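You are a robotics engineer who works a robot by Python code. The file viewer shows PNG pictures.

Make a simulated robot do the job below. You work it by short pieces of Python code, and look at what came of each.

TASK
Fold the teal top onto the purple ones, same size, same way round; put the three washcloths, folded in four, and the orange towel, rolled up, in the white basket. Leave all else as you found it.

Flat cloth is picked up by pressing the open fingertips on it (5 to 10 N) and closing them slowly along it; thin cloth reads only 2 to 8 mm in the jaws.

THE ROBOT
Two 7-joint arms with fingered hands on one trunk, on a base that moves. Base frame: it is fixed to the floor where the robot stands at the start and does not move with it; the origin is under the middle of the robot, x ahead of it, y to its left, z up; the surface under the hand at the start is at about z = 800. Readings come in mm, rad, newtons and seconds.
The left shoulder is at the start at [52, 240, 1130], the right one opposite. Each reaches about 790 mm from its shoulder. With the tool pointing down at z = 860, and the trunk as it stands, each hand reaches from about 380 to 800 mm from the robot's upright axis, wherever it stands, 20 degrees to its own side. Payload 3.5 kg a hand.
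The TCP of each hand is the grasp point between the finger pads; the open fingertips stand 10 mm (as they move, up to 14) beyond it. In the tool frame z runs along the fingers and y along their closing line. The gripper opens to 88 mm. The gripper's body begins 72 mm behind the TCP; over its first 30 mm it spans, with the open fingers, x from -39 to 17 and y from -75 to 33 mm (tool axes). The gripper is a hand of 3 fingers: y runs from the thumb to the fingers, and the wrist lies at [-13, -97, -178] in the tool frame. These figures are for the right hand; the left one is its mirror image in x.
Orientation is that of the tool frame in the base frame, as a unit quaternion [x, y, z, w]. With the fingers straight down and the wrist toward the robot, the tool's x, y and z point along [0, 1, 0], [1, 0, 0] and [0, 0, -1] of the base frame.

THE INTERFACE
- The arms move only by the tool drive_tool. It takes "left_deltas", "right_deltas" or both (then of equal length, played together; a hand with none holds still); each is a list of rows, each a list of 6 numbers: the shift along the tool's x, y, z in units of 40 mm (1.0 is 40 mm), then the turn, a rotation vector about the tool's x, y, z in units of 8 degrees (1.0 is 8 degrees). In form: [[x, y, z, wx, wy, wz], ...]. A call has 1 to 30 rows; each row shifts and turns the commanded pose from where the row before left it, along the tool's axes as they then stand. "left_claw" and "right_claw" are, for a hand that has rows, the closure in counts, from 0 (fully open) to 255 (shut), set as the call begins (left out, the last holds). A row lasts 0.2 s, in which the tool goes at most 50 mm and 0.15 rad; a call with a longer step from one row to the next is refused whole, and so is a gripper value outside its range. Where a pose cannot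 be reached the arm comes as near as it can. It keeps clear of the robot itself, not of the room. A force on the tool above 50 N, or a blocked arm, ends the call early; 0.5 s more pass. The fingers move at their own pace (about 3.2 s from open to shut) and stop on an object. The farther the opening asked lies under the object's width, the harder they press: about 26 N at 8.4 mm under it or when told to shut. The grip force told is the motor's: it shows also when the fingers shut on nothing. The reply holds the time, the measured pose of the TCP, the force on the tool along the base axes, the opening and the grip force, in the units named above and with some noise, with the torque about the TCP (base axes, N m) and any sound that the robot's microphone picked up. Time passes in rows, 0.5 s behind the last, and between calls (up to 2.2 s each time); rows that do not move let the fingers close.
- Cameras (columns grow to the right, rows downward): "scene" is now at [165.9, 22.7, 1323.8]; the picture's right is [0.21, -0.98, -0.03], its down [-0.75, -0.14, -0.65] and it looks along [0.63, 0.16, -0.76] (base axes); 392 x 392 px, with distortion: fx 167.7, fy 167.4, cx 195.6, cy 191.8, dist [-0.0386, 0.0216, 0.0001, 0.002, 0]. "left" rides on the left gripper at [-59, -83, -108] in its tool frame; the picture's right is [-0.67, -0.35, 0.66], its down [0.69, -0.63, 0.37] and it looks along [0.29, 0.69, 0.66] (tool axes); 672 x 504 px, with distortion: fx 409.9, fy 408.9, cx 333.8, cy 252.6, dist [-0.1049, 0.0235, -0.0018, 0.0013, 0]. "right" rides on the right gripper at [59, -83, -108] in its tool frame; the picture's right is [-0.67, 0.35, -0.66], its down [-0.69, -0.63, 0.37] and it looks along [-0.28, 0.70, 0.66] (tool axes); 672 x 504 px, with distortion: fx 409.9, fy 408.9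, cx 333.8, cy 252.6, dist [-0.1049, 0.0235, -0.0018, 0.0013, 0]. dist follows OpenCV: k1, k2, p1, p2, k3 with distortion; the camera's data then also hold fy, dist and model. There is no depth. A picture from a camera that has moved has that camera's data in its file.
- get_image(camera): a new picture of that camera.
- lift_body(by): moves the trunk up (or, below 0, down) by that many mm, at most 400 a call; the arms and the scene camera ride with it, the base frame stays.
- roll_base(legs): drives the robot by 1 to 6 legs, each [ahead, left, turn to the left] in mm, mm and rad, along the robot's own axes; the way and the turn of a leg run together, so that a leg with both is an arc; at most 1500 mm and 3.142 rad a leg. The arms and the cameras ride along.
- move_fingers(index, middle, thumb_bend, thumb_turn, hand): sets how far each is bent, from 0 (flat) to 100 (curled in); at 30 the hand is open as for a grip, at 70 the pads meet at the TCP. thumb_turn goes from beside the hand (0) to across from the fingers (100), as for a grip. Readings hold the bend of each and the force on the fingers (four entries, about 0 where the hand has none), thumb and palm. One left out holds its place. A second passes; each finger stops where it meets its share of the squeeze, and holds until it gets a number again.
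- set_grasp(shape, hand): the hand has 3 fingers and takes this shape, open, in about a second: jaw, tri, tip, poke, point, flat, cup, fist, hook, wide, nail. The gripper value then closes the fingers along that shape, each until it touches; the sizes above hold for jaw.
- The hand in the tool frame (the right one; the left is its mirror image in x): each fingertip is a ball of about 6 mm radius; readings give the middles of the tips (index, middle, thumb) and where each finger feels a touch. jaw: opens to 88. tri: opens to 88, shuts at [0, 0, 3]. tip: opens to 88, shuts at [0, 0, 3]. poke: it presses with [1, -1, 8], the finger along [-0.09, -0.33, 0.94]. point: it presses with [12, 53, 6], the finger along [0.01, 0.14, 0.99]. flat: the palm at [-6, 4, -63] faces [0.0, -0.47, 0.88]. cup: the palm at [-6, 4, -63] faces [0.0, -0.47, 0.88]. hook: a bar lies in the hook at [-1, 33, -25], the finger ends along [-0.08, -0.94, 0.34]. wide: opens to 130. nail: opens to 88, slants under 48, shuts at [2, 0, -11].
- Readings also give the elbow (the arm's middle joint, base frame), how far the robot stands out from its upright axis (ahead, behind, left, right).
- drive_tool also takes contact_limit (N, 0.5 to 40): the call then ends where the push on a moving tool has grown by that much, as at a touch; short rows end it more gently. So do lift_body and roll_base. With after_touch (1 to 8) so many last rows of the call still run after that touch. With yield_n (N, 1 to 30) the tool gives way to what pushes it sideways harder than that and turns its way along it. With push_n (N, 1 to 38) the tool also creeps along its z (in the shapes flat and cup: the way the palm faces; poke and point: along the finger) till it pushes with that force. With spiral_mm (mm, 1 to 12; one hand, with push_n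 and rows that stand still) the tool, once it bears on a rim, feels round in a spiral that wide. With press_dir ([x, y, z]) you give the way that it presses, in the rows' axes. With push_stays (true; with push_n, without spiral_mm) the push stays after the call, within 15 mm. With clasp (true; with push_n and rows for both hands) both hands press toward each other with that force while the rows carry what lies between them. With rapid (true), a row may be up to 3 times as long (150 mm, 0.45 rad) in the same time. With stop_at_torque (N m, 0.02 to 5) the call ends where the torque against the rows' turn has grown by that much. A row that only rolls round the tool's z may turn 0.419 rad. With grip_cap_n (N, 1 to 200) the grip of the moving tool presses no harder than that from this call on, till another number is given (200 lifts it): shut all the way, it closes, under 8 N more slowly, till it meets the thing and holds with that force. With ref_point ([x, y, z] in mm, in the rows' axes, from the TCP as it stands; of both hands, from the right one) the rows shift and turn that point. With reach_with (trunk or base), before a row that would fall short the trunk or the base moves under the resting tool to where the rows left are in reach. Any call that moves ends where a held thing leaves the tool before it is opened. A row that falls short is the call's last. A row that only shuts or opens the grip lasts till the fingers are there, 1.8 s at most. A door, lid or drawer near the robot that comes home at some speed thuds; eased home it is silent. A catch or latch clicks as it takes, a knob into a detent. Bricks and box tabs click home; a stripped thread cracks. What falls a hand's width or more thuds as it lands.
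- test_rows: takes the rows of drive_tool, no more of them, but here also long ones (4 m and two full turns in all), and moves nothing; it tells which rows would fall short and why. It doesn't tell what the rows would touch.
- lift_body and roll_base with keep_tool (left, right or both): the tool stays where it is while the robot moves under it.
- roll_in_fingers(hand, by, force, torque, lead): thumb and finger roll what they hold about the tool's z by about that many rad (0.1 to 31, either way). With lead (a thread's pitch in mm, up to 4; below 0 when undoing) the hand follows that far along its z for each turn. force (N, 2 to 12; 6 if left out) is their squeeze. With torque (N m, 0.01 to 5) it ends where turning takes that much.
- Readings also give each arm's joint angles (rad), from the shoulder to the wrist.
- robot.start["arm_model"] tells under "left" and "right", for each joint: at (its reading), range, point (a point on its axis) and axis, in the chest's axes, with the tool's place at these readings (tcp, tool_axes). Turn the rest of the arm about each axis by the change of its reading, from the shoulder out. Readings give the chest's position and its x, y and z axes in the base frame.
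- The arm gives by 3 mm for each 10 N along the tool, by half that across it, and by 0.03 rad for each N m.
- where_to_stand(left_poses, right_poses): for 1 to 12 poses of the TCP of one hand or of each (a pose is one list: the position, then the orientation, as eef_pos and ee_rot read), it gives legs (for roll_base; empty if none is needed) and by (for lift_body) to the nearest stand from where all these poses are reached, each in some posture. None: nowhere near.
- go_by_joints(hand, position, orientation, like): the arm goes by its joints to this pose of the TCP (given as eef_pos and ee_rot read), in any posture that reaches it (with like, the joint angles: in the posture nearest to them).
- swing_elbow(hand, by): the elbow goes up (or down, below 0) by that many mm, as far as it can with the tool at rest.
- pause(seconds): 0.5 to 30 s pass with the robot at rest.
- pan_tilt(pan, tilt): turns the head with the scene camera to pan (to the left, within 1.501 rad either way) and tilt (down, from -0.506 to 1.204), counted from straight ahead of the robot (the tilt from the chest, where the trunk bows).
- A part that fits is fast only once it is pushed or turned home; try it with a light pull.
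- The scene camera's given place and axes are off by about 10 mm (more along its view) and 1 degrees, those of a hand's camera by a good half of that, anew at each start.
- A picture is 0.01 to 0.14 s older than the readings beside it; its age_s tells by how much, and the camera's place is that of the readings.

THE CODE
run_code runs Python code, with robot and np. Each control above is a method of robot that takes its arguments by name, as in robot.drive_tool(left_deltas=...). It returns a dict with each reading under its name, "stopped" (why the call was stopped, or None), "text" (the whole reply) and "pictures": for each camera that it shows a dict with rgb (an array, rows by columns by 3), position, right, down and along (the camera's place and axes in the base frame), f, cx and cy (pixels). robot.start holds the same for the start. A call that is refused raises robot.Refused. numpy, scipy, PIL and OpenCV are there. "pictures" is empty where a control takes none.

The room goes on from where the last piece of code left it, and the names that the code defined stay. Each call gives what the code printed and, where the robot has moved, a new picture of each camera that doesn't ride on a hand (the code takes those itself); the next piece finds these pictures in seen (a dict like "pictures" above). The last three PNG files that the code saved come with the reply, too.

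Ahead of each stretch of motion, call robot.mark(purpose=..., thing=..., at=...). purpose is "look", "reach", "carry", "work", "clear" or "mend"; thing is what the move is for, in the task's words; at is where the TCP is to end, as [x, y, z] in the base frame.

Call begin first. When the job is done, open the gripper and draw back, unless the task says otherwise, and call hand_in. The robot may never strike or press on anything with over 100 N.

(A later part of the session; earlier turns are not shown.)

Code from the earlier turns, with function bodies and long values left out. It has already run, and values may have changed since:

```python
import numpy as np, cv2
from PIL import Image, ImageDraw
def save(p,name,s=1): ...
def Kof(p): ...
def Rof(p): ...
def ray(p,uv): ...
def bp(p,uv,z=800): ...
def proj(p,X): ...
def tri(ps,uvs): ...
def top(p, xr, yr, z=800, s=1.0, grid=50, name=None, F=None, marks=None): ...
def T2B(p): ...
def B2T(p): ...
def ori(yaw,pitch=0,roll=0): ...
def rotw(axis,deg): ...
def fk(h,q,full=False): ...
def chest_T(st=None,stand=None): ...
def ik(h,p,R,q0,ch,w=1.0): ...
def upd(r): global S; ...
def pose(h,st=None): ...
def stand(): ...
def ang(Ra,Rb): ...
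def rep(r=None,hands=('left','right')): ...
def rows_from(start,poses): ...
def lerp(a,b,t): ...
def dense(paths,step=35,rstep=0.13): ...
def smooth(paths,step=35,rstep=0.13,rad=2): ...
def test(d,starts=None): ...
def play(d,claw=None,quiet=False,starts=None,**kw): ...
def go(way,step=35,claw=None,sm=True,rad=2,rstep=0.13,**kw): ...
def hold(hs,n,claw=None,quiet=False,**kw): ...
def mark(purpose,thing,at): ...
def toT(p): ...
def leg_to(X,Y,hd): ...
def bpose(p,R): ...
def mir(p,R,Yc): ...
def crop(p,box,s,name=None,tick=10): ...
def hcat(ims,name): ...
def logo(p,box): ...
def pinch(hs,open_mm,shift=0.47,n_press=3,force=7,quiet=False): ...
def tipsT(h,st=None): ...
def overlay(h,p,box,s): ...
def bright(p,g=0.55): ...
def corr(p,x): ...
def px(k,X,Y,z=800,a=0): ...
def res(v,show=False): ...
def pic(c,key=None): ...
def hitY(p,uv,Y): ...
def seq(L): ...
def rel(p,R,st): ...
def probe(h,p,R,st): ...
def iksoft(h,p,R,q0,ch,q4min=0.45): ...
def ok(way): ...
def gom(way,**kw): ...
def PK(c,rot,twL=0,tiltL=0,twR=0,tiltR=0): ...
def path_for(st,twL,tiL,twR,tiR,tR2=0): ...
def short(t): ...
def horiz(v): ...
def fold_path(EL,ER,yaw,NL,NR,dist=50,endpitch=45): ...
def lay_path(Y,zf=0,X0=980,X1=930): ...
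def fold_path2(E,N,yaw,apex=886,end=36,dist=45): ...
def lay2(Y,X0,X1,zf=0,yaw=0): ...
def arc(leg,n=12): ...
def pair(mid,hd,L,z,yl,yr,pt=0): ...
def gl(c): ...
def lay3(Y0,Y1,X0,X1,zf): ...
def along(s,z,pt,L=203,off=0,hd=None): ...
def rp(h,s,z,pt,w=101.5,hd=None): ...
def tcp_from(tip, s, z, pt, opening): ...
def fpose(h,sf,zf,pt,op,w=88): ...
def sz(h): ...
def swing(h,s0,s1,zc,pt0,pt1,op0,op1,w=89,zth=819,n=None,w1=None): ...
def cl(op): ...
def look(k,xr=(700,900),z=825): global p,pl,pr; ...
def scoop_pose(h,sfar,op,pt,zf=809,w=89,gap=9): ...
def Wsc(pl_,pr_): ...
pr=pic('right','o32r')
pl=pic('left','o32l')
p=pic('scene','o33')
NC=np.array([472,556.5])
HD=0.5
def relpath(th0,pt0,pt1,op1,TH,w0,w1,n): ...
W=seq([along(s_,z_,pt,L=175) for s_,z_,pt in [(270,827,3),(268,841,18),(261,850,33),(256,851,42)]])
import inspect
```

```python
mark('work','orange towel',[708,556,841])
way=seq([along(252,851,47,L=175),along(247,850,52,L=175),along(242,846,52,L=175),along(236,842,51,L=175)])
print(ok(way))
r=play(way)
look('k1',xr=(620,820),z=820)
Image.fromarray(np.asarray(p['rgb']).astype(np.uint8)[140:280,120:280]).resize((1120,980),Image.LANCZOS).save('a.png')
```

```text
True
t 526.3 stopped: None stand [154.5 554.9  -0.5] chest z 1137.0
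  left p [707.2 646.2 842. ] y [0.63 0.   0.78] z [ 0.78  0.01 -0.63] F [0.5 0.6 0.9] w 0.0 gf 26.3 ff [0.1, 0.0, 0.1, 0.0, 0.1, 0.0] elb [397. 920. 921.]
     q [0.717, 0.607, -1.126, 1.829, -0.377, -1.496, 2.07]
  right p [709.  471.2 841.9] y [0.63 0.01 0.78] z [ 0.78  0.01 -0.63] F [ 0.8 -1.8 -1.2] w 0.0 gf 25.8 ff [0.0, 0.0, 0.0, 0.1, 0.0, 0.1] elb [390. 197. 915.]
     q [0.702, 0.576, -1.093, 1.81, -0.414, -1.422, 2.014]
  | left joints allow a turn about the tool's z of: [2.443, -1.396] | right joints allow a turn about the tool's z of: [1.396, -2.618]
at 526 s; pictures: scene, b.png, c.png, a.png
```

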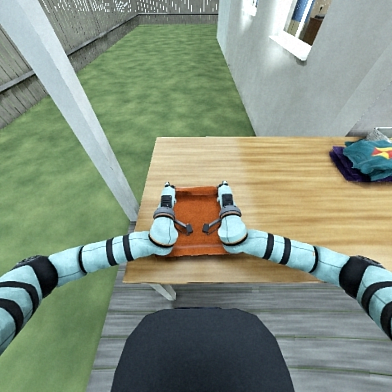

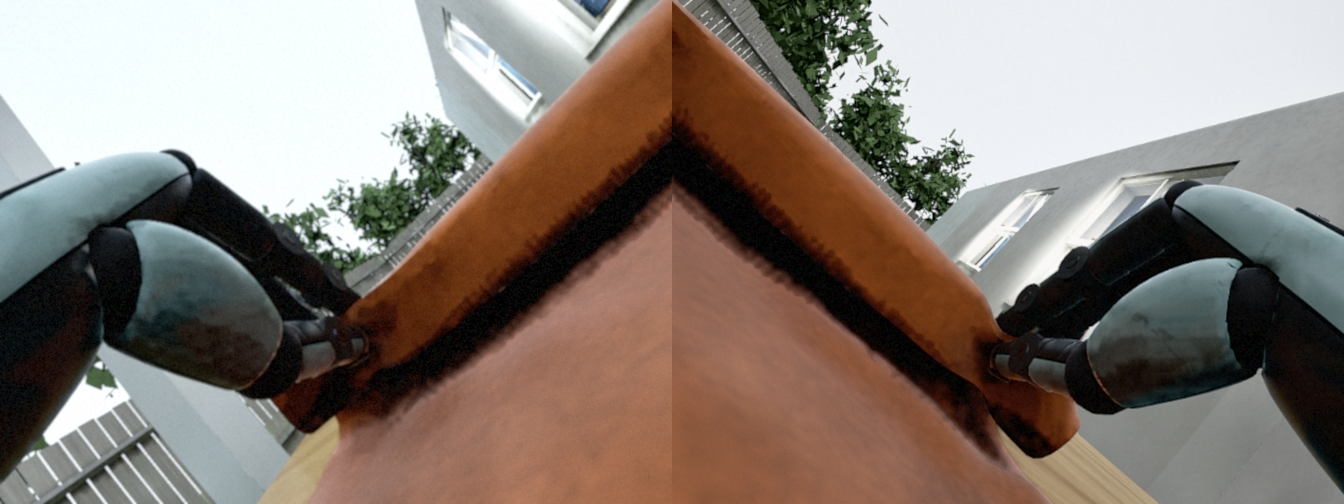

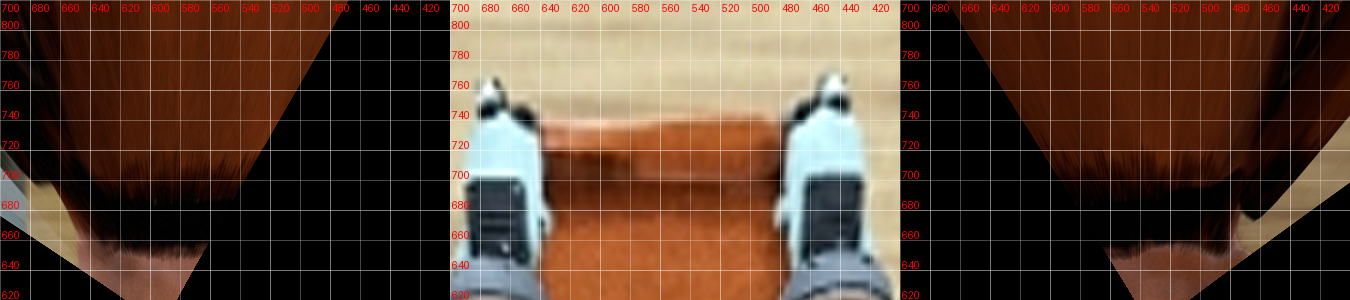

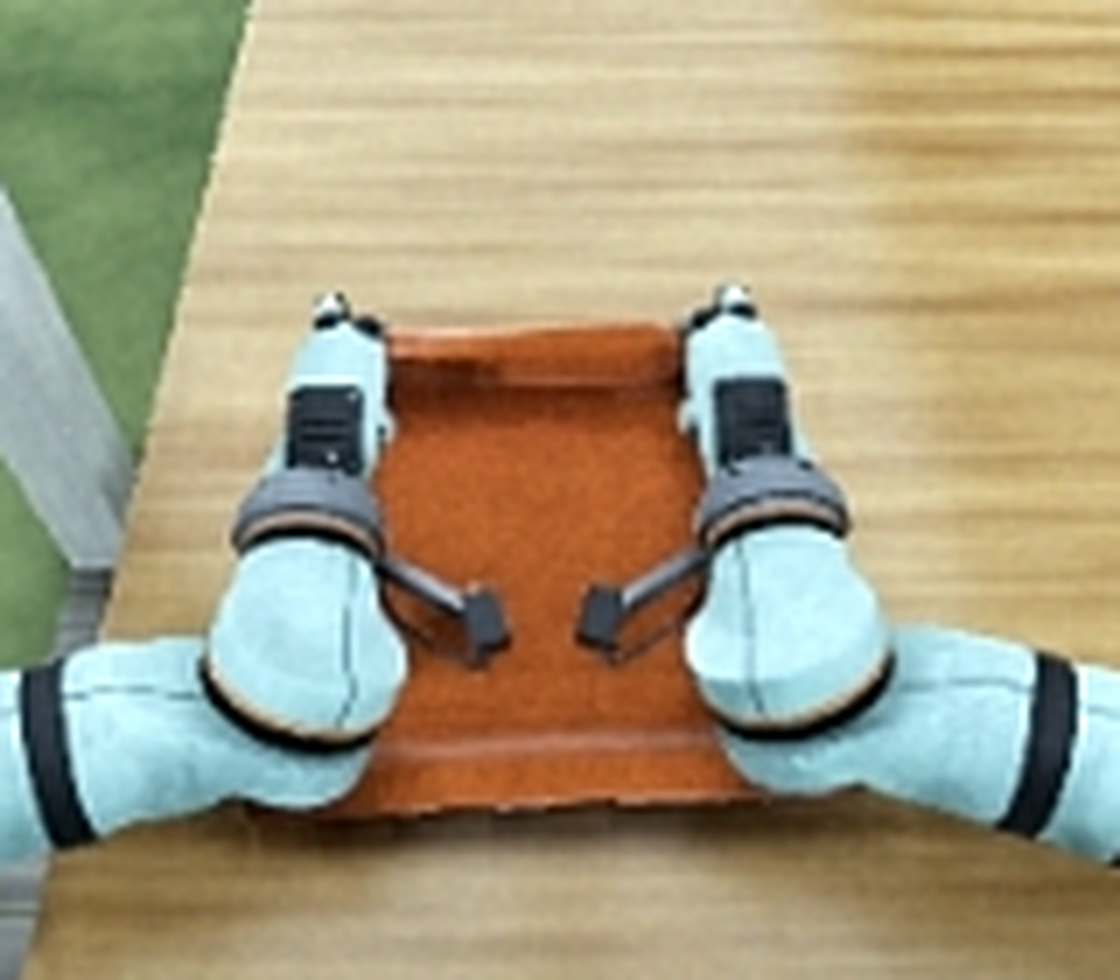

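```python
mark('work','orange towel',[696,556,828])
way=seq([along(234,837,52,L=175),along(230,832,51,L=175),along(224,828,48,L=175)])
print(ok(way))
r=play(way)
def look2(k,xr=(620,820),z=815):
    look(k,xr=xr,z=z)
    Image.fromarray(np.asarray(p['rgb']).astype(np.uint8)[140:280,120:280]).resize((1120,980),Image.LANCZOS).save('a.png')
look2('k2')
```

```text
True
t 527.5 stopped: None stand [154.5 554.9  -0.5] chest z 1136.5
  left p [694.9 645.7 828.5] y [0.67 0.   0.74] z [ 0.74  0.   -0.67] F [ 0.1 -0.3  0.5] w 0.0 gf 26.1 ff [0.1, 0.0, 0.1, 0.0, 0.0, 0.0] elb [390. 921. 915.]
     q [0.689, 0.606, -1.121, 1.857, -0.335, -1.503, 2.04]
  right p [696.8 470.8 828. ] y [0.67 0.   0.74] z [ 0.74  0.01 -0.67] F [ 1.2 -2.8  0.1] w 0.0 gf 25.9 ff [0.0, 0.0, 0.0, 0.0, 0.0, 0.1] elb [385. 194. 912.]
     q [0.682, 0.581, -1.101, 1.836, -0.365, -1.443, 2.005]
  | left joints allow a turn about the tool's z of: [2.443, -1.396] | right joints allow a turn about the tool's z of: [1.222, -2.618]
at 527 s; pictures: scene, b.png, c.png, a.png
```

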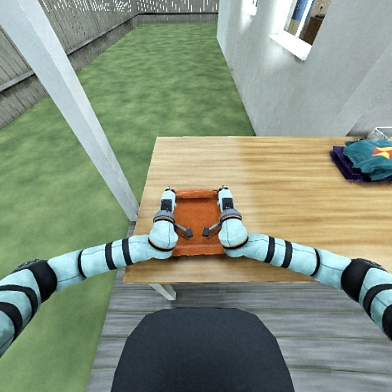

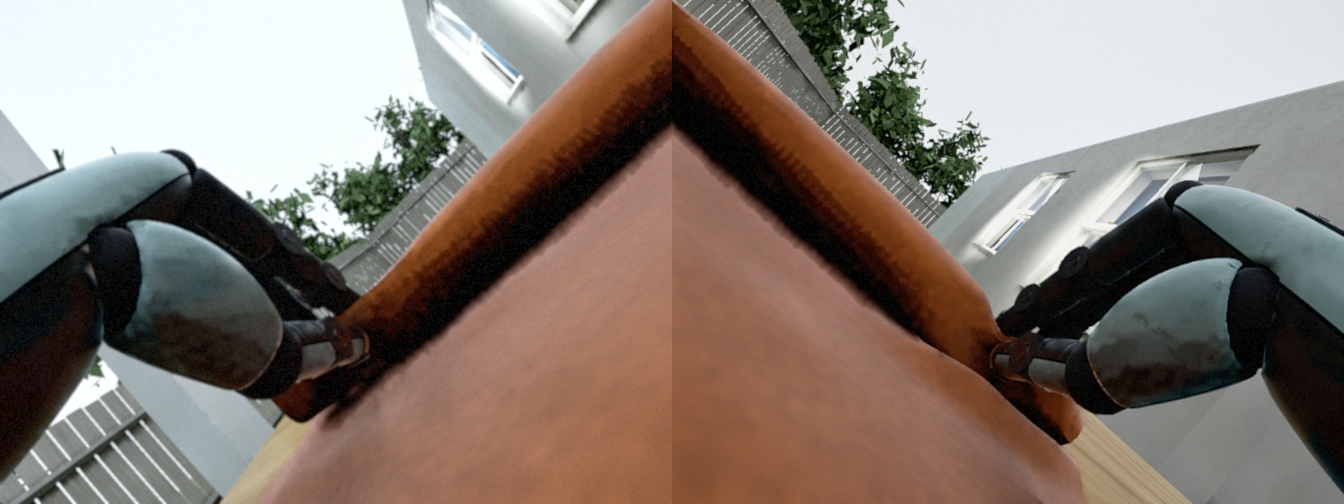

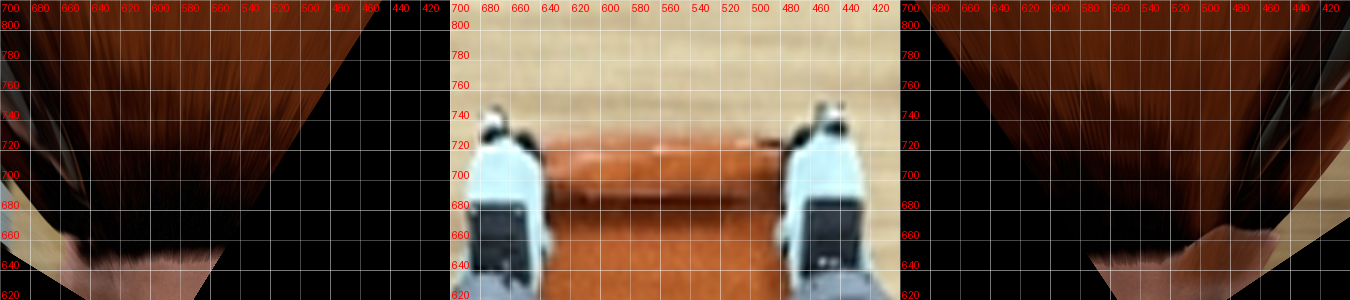

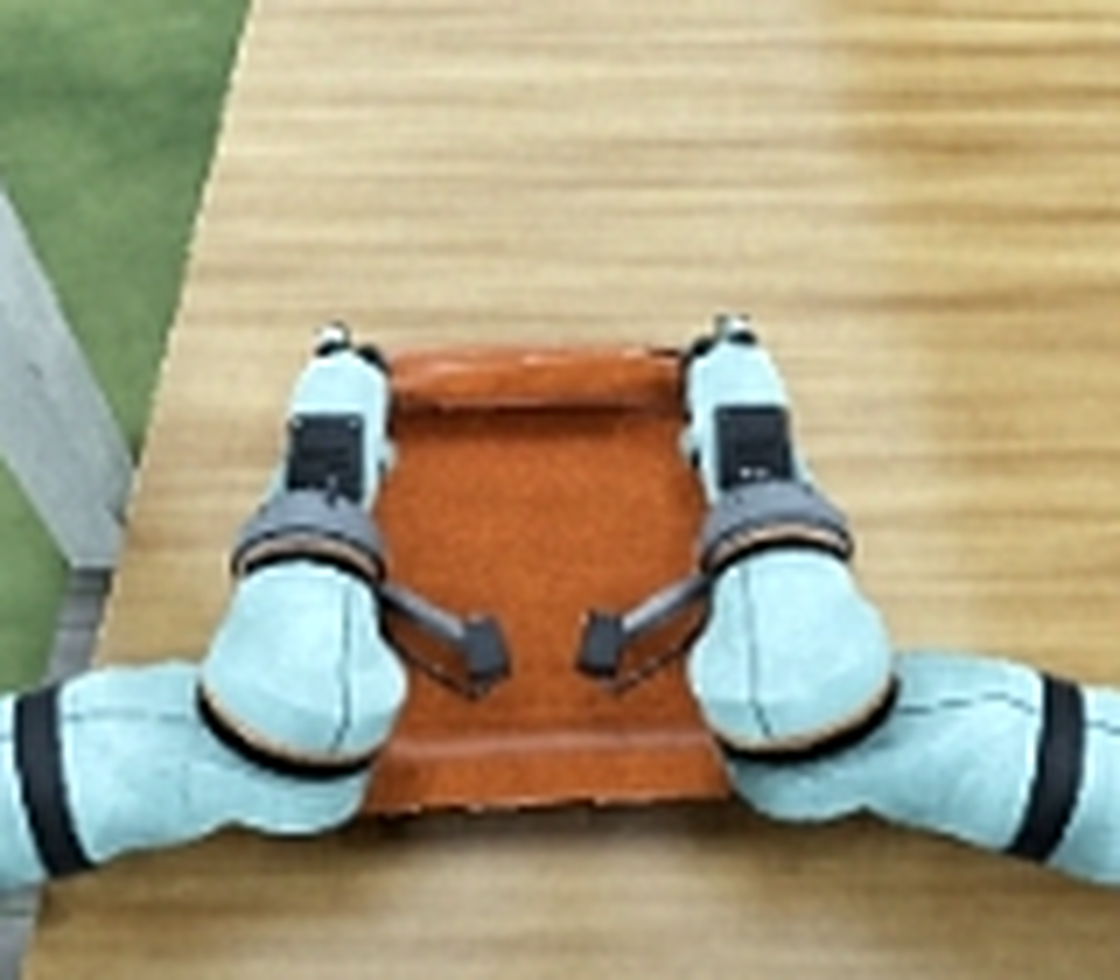

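```python
mark('work','orange towel',[689,556,824])
r=play(seq([along(220,826,44,L=175),along(217,824,39,L=175)]),quiet=True)
print(sz('left'),sz('right'),tipsT('left')[2],tipsT('right')[2])
mark('clear','orange towel',[700,556,845])
d=relpath(None,39,-10,30,[(0,213.5,817.5),(2,209,818),(4,201,820),(6,198,828),(8,203,840),(11,214,848)],87.5,87.5,11)
for w in d['left']: print(np.round(w[0],1),end=' ')
print(ok(d))
r=play(d,claw=cl(30))
look2('k3')
```

```text
(217.2, 87.4, 824.5) (217.0, -87.3, 824.8) [683.55497262 646.38376264 817.6163186 ] [685.14285327 471.34300077 816.67771091]
[686.7 645.9 825.1] [686.6 645.9 827. ] [684.8 645.9 829.8] [684.2 645.9 831.3] [686.3 645.9 835.2] [687.8 645.9 838.2] [691.3 645.9 842.2] [694.6 645.9 846. ] [698.8 646.  846.5] [702.7 646.  846.9] [706.4 646.  847.3] True
t 531.4 stopped: None stand [154.5 554.9  -0.5] chest z 1136.3
  left p [707.  646.6 846.5] y [ 0.98  0.01 -0.18] z [-0.18 -0.   -0.98] F [ 0.2 -0.  -0.6] w 31.9 gf 0.1 ff [0.1, 0.1, 0.0, 0.0, 0.0, 0.0] elb [466. 875. 968.]
     q [0.974, 0.496, -0.684, 1.639, 1.192, -1.976, 1.567]
  right p [708.8 470.4 846.5] y [ 0.98  0.01 -0.18] z [-0.18 -0.01 -0.98] F [-0.6  1.6 -1. ] w 30.5 gf 0.0 ff [0.0, 0.0, 0.1, 0.0, 0.0, 0.0] elb [463. 246. 965.]
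     q [0.979, 0.452, -0.668, 1.607, 1.168, -1.977, 1.522]
  | left joints allow a turn about the tool's z of: [2.094, -0.873] | right joints allow a turn about the tool's z of: [0.873, -2.094]
at 531 s; pictures: scene, b.png, c.png, a.png
```

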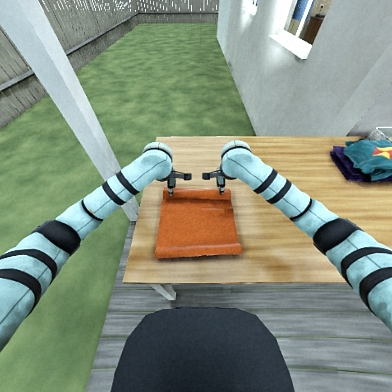

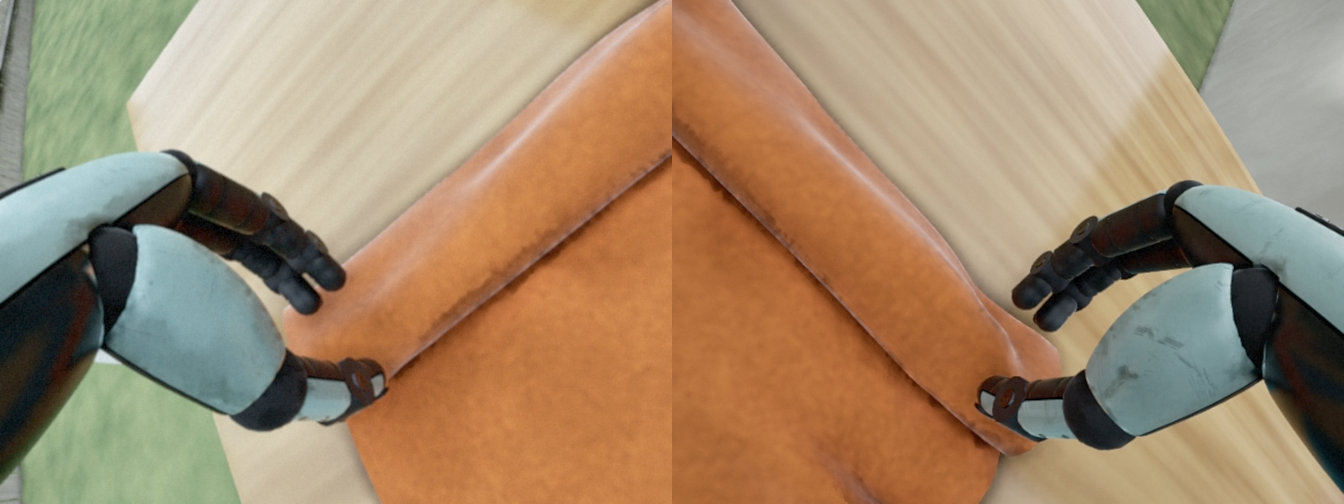

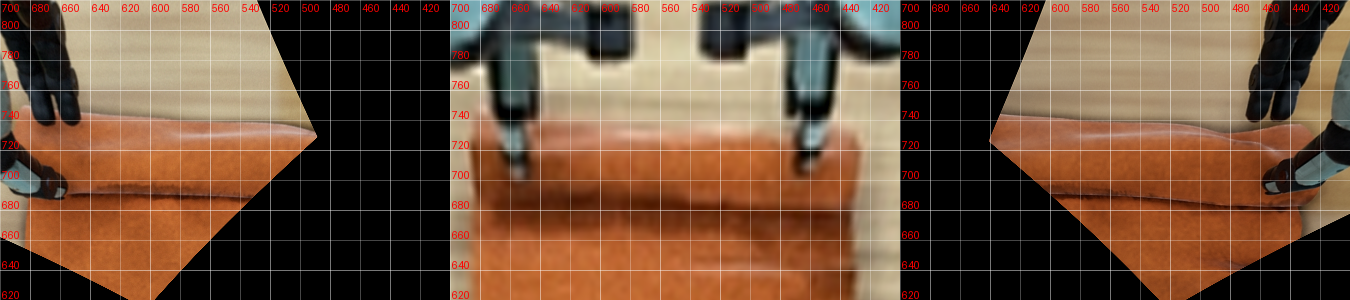

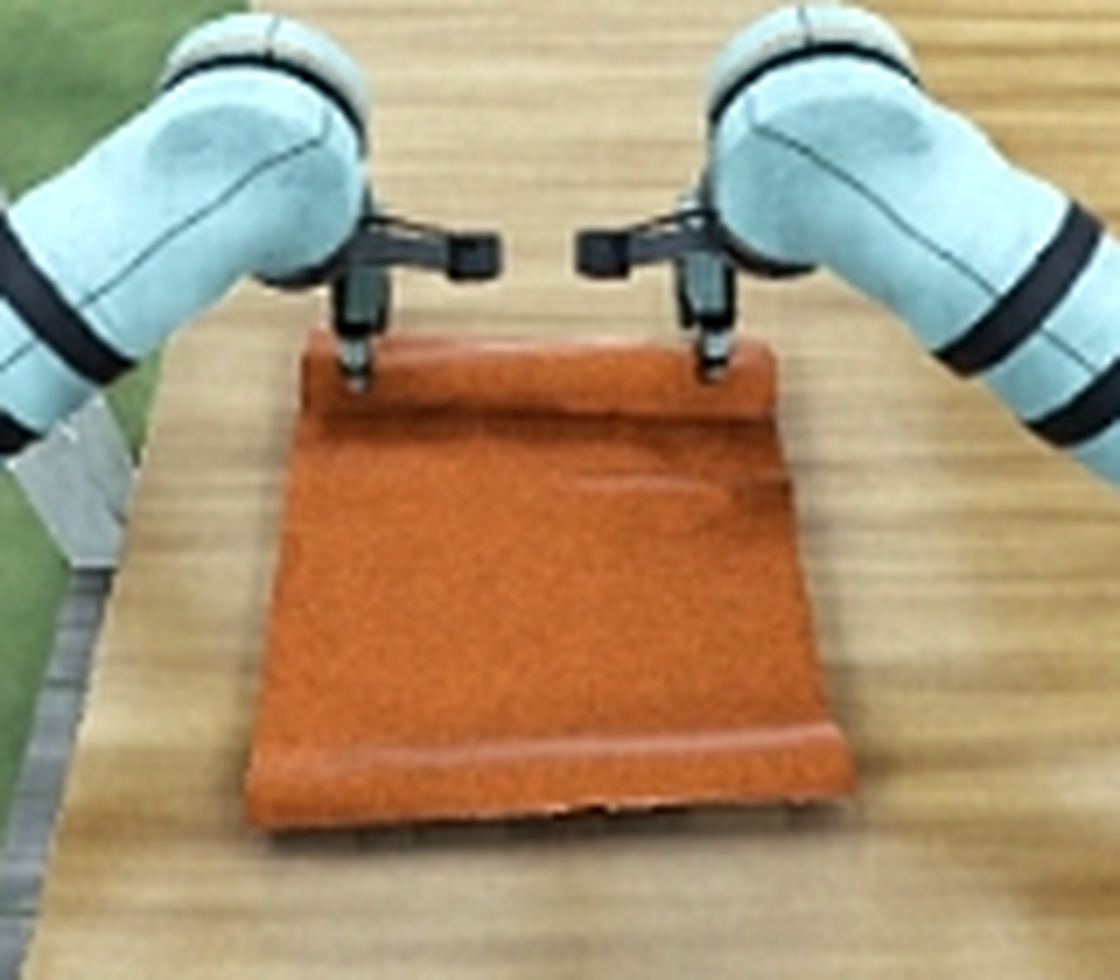

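```python
top(p,(440,800),(380,740),z=806,s=3,grid=20,name='a.png')
hcat([top(q,(660,780),(400,700),z=812,s=2.2,grid=10) for q in (pl,pr)],'c.png')
```

```text
at 531 s; pictures: a.png, c.png
```

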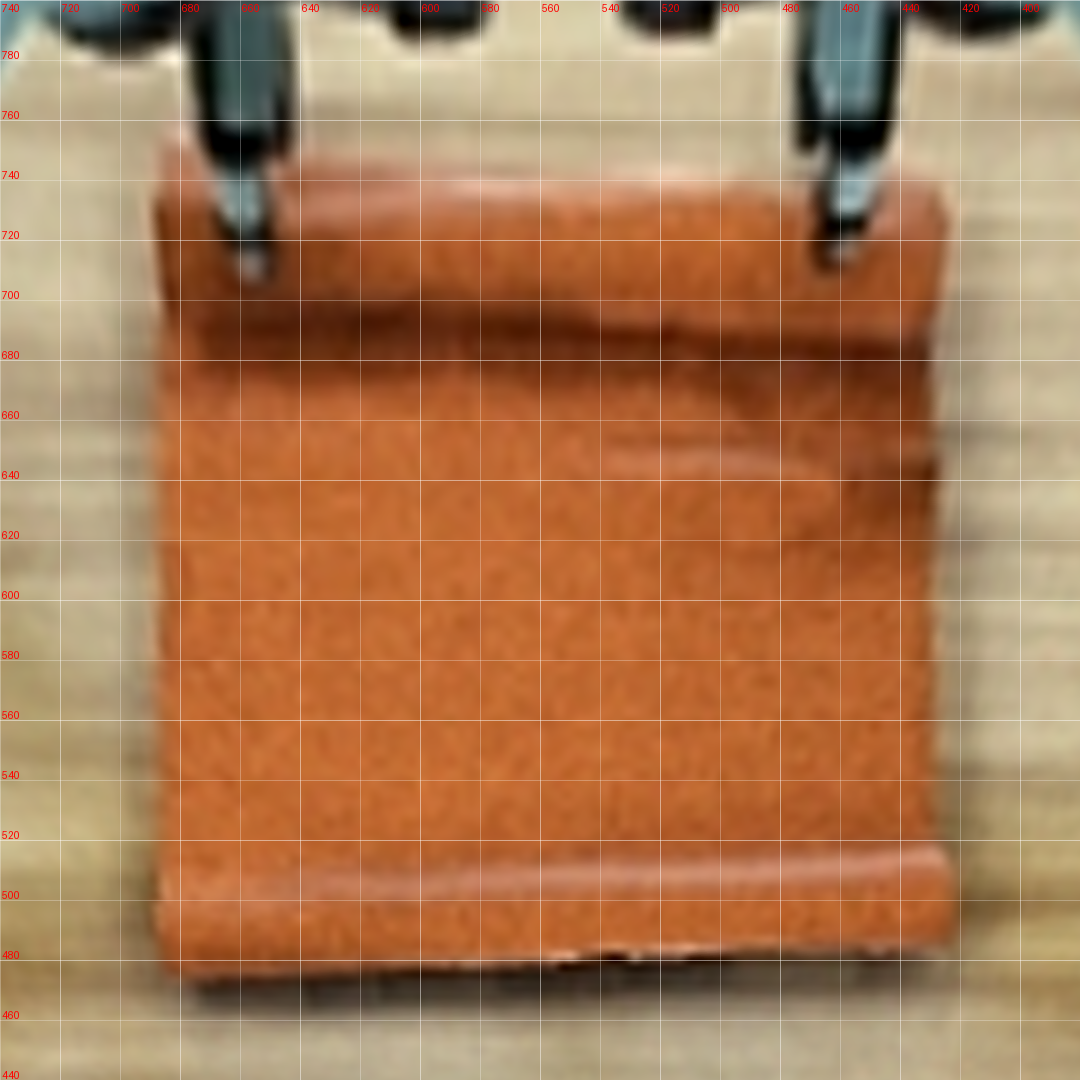

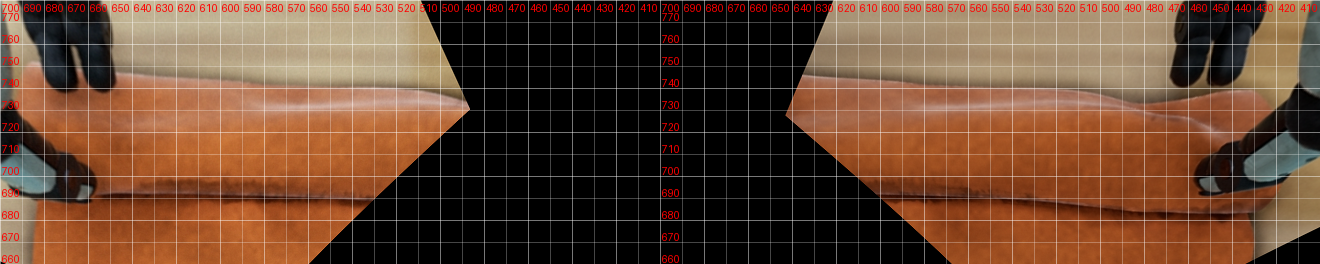

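```python
def both(f):  # f(h) -> list of poses
    return {h:f(h) for h in ('left','right')}
SF={'left':756-471.2,'right':745-472.8}
mark('reach','orange towel',[731,556,818])
d=both(lambda h:[fpose(h,SF[h]-14,836,-14,31,w=87.5),fpose(h,SF[h]-3,829,-18,31,w=87.5),fpose(h,SF[h],819,-20,31,w=87.5),fpose(h,SF[h],812,-20,31,w=87.5),fpose(h,SF[h],808.5,-20,31,w=87.5)])
# check the closing poses too
print(ok(d), ok(both(lambda h:[fpose(h,SF[h]-28,808,-38,0,w=87.5)])))
r=play(d)
print(tipsT('left'),tipsT('right'))
look2('k4')
```

```text
True True
t 532.7 stopped: None stand [154.5 554.9  -0.5] chest z 1136.3
  left p [737.4 646.4 818.6] y [ 0.94  0.01 -0.33] z [-0.33 -0.   -0.94] F [ 0.9 -0.3  1. ] w 31.9 gf 0.1 ff [0.0, 0.1, 0.1, 0.0, 0.0, 0.0] elb [485. 843. 983.]
     q [1.072, 0.41, -0.675, 1.286, 1.253, -1.883, 1.37]
  right p [726.1 471.6 818.2] y [ 0.94  0.01 -0.34] z [-0.34  0.   -0.94] F [-1.3  2.4 -0.5] w 30.5 gf 0.0 ff [0.0, 0.1, 0.0, 0.0, 0.0, 0.0] elb [476. 272. 976.]
     q [1.052, 0.38, -0.654, 1.318, 1.248, -1.92, 1.379]
  | left joints allow a turn about the tool's z of: [1.396, -1.222] | right joints allow a turn about the tool's z of: [1.222, -1.396]
[[756.38217131 641.62551821 808.82290796]
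 [756.58813631 655.82822399 808.20587738]
 [716.14368994 646.22331277 824.11129904]] [[744.59792652 477.15941491 807.71762982]
 [745.0077434  463.05997215 807.9361793 ]
 [704.73408225 470.81410823 823.78533042]]
at 533 s; pictures: scene, b.png, c.png, a.png
```

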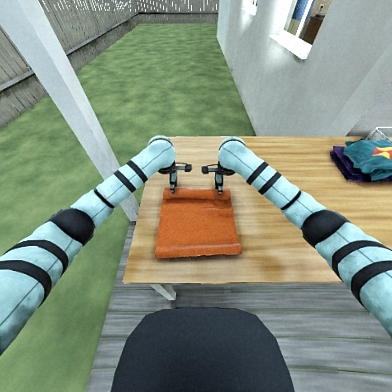

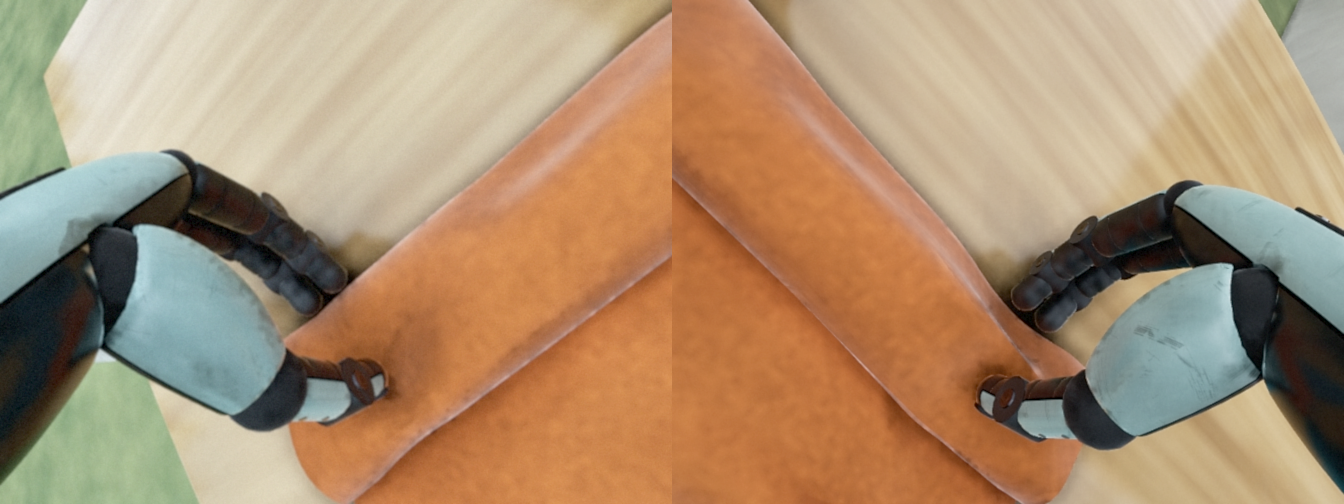

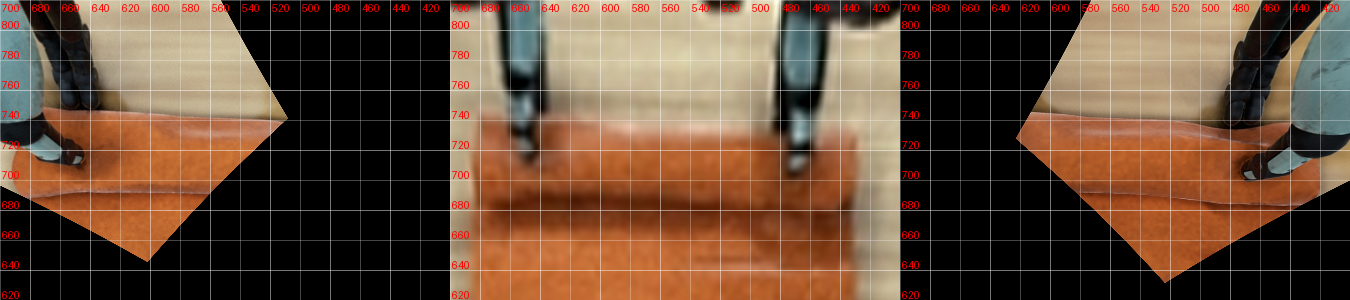

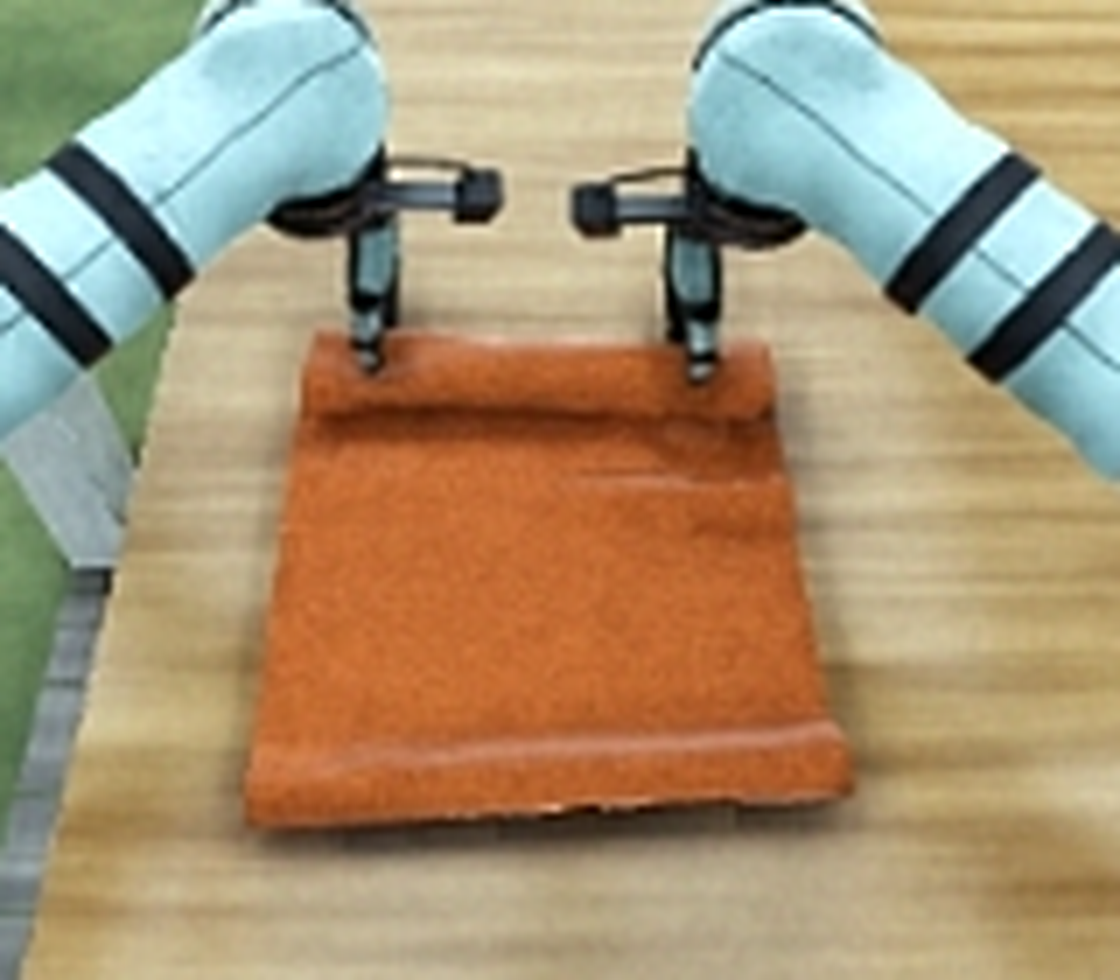

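```python
def scoop(ST,op0,pts,zf=807.3,adv=3,w=87.5):
    # thumb stays near s=ST, fingertips run along the table
    n=len(pts);out={}
    for h in ('left','right'):
        L=[]
        for i,pt in enumerate(pts):
            op=max(0,op0-5.5*(i+1-0.3));sth=ST[h]+adv*(i+1)/n
            L.append(fpose(h,sth+(op+12)*np.cos(np.radians(pt)),zf,pt,op,w=w))
        out[h]=L
    return out
mark('reach','orange towel',[720,556,813])
d=scoop({'left':716-471.2,'right':705-472.8},31,[-16,-17,-20,-25,-31,-34,-34,-34])
for w in d['left']: print(np.round(w[0],1),end=' ')
print(ok(d))
r=play(d,claw=255)
print(tipsT('left'),tipsT('right'))
look2('k5')
```

```text
[736.  646.3 815.6] [733.7 646.3 815.1] [731.4 646.3 814.9] [729.1 646.2 814.8] [726.8 646.2 814.3] [724.9 646.2 813.1] [725.3 646.2 813.1] [725.7 646.2 813.1] True
t 534.9 stopped: None stand [154.5 555.   -0.5] chest z 1136.3
  left p [725.6 645.8 813.8] y [ 0.83  0.01 -0.56] z [-0.56 -0.   -0.83] F [ 1.1 -0.4  1.3] w 0.0 gf 26.0 ff [0.0, 0.0, 0.1, 0.0, 0.0, 0.0] elb [ 500.  812. 1003.]
     q [1.169, 0.33, -0.641, 1.005, 1.475, -2.033, 1.326]
  right p [714.1 470.9 814.1] y [ 0.83  0.   -0.56] z [-0.56 -0.01 -0.83] F [-1.4  4.8  1.2] w 0.0 gf 26.2 ff [0.1, 0.0, 0.1, 0.0, 0.0, 0.0] elb [492. 300. 996.]
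     q [1.148, 0.311, -0.627, 1.056, 1.47, -2.08, 1.356]
  | left joints allow a turn about the tool's z of: [1.047, -0.698] | right joints allow a turn about the tool's z of: [0.873, -1.047]
[[725.57279897 640.16291161 810.18365037]
 [724.67882005 655.35287353 811.08134649]
 [713.97645621 645.83008022 817.94689933]] [[713.85551995 475.35478214 810.71682686]
 [714.86363279 460.45528571 809.83437886]
 [704.53172277 470.13536421 817.61497753]]
at 535 s; pictures: scene, b.png, c.png, a.png
```

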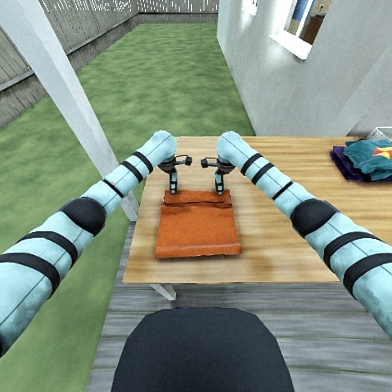

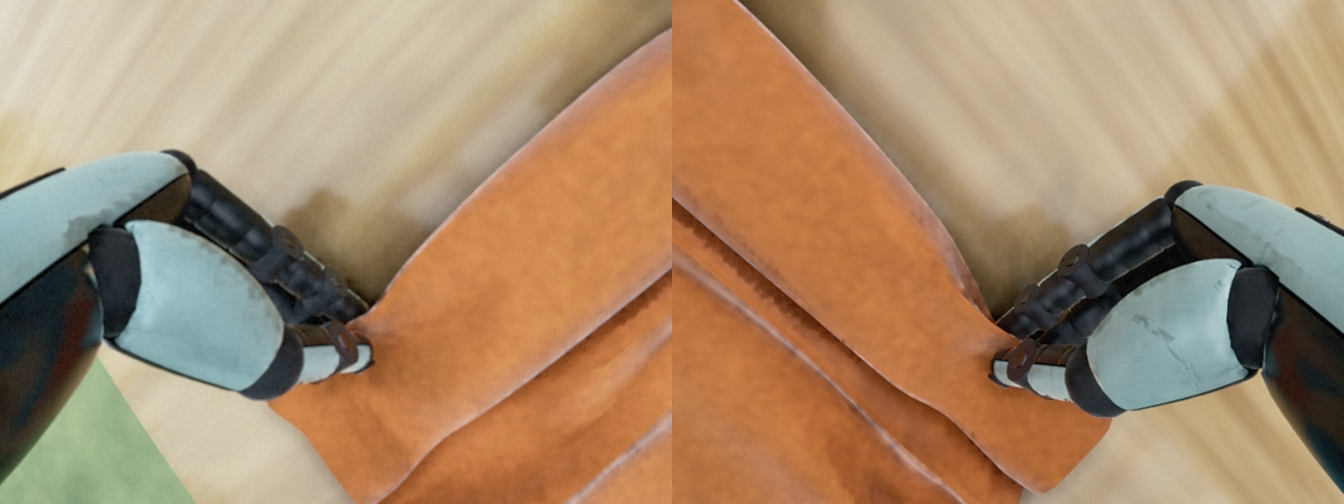

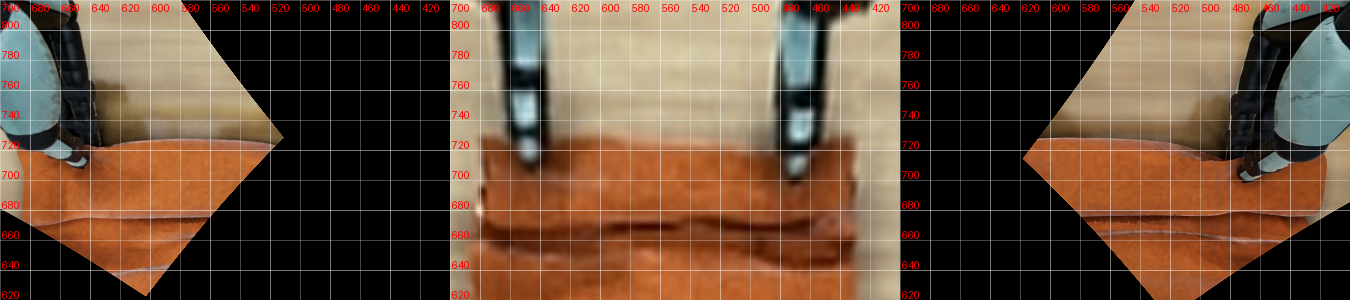

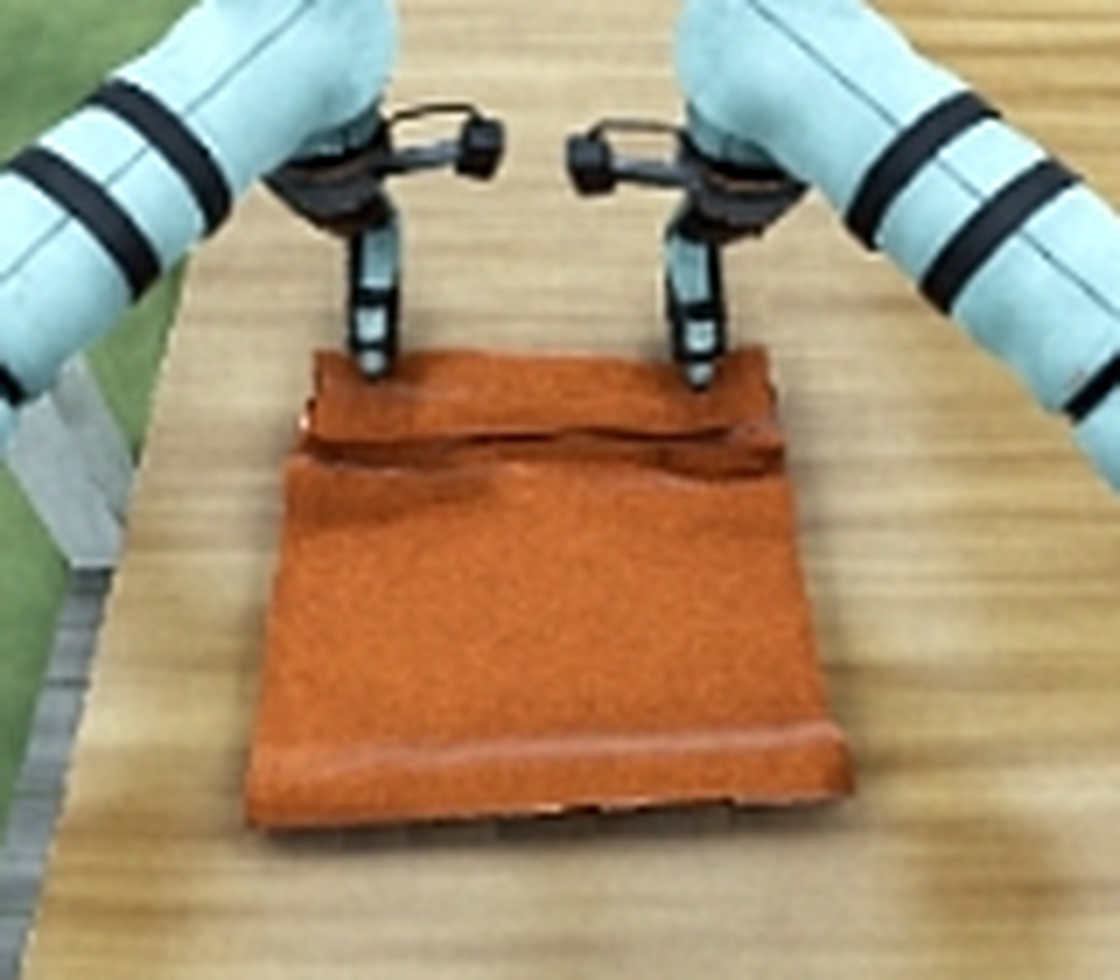

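```python
def path2(P,dl=lambda t:0,L=175):
    # P: list of (s,z,pitch); dl(t): how far the left hand is ahead of the right
    out={'left':[],'right':[]};n=len(P)
    for i,(s_,z_,pt) in enumerate(P):
        e=dl((i+1)/n)/2
        out['left'].append(rp('left',s_+e,z_,pt,w=L/2));out['right'].append(rp('right',s_-e,z_,pt,w=L/2))
    return out
def dens(K,n):
    K=np.array(K,float);t=np.linspace(0,len(K)-1,n+1)[1:]
    return [tuple(np.interp(x,np.arange(len(K)),K[:,j]) for j in range(3)) for x in t]
mark('work','orange towel',[724,556,860])
P=dens([(248,814,-34),(249,826,-18),(251,838,-2),(253,848,14),(254,856,30),(252,860,46)],11)
d=path2(P,lambda t:13-11*t)
print(ok(d))
r=play(d)
look2('k6',z=825)
```

```text
True
t 537.6 stopped: None stand [154.5 554.9  -0.5] chest z 1136.6
  left p [722.8 646.1 859.5] y [0.69 0.01 0.72] z [ 0.72  0.01 -0.69] F [-0.4 -0.3  0. ] w 0.0 gf 25.9 ff [0.0, 0.0, 0.1, 0.0, 0.0, 0.1] elb [399. 915. 920.]
     q [0.716, 0.586, -0.991, 1.862, -0.234, -1.435, 1.881]
  right p [722.7 471.5 860.2] y [0.69 0.01 0.72] z [ 0.72  0.01 -0.69] F [ 1.5 -1.1 -1.7] w 0.0 gf 25.5 ff [0.0, 0.0, 0.1, 0.0, 0.0, 0.1] elb [393. 201. 914.]
     q [0.703, 0.557, -0.969, 1.848, -0.264, -1.375, 1.829]
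  | left joints allow a turn about the tool's z of: [3.84, -1.396] | right joints allow a turn about the tool's z of: [1.222, -3.665]
at 538 s; pictures: scene, b.png, c.png, a.png
```

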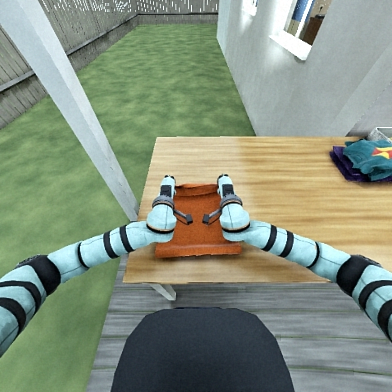

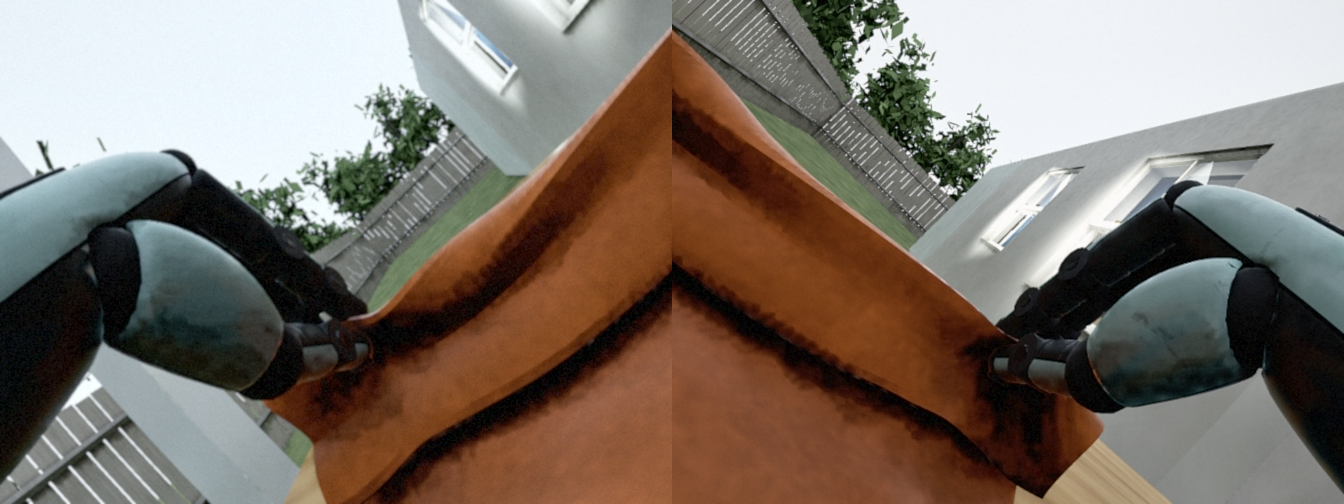

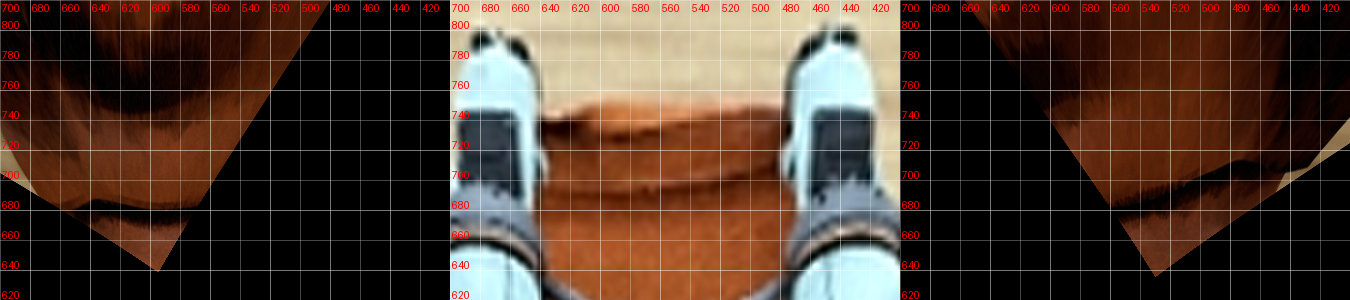

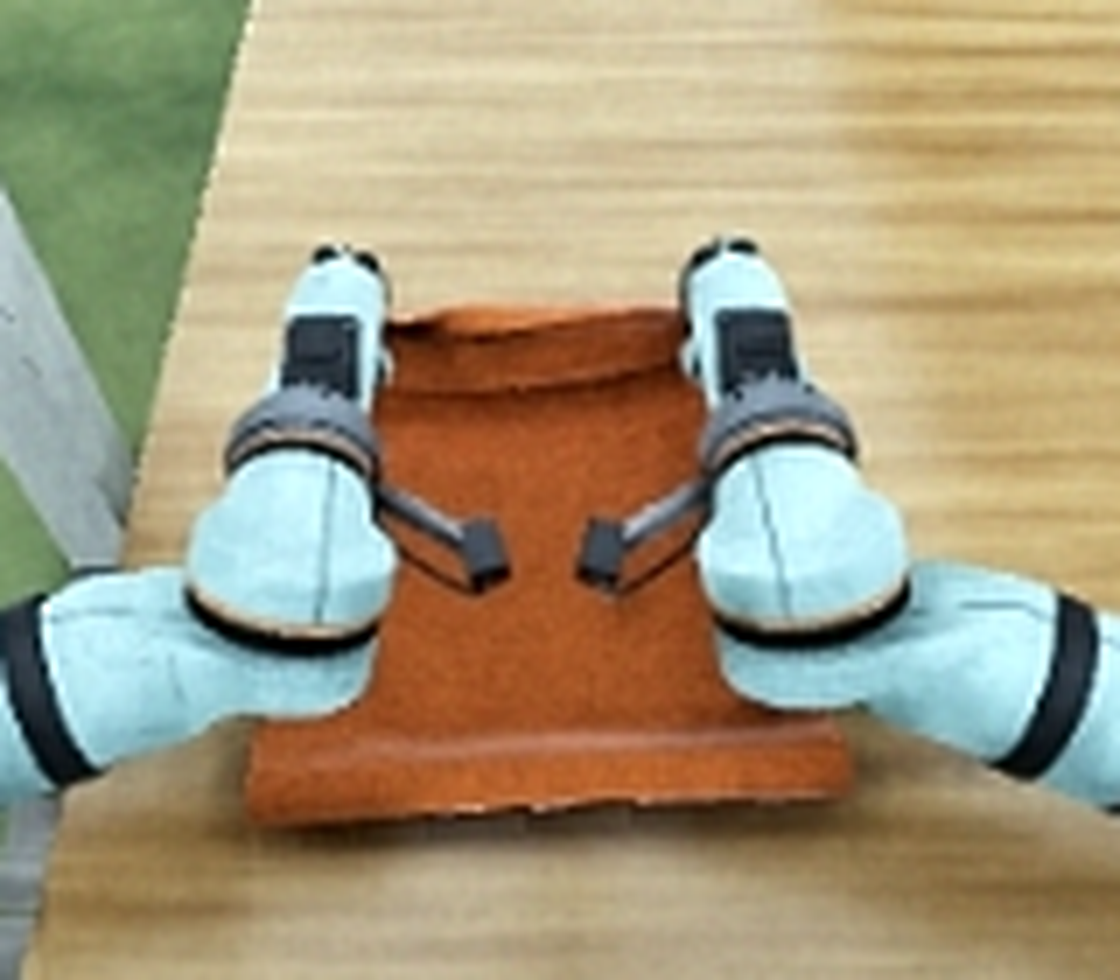

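```python
def lr(Lp,Rp,w=87.5):
    return {'left':[rp('left',*q,w=w) for q in Lp],'right':[rp('right',*q,w=w) for q in Rp]}
mark('work','orange towel',[695,556,862])
d=lr(dens([(252,860,46),(238,866,51),(221,866,54)],4),dens([(250,860,46),(238,861,51),(225,858,54)],4))
print(ok(d))
r=play(d)
look2('k7',z=820)
```

```text
True
t 539.0 stopped: None stand [154.5 554.9  -0.5] chest z 1136.6
  left p [692.6 646.7 866.5] y [0.59 0.01 0.81] z [ 0.81  0.01 -0.59] F [ 0.5  0.3 -0.1] w 0.0 gf 25.8 ff [0.1, 0.1, 0.1, 0.1, 0.0, 0.0] elb [381. 923. 909.]
     q [0.648, 0.599, -1.054, 1.922, -0.443, -1.494, 1.984]
  right p [698.1 470.5 857.6] y [0.59 0.01 0.81] z [ 0.81  0.01 -0.59] F [ 2.7 -2.7 -1.3] w 0.0 gf 25.9 ff [0.1, 0.0, 0.0, 0.0, 0.1, 0.0] elb [374. 196. 904.]
     q [0.637, 0.564, -1.035, 1.869, -0.492, -1.403, 1.955]
  | left joints allow a turn about the tool's z of: [2.443, -1.222] | right joints allow a turn about the tool's z of: [1.222, -2.618]
at 539 s; pictures: scene, b.png, c.png, a.png
```

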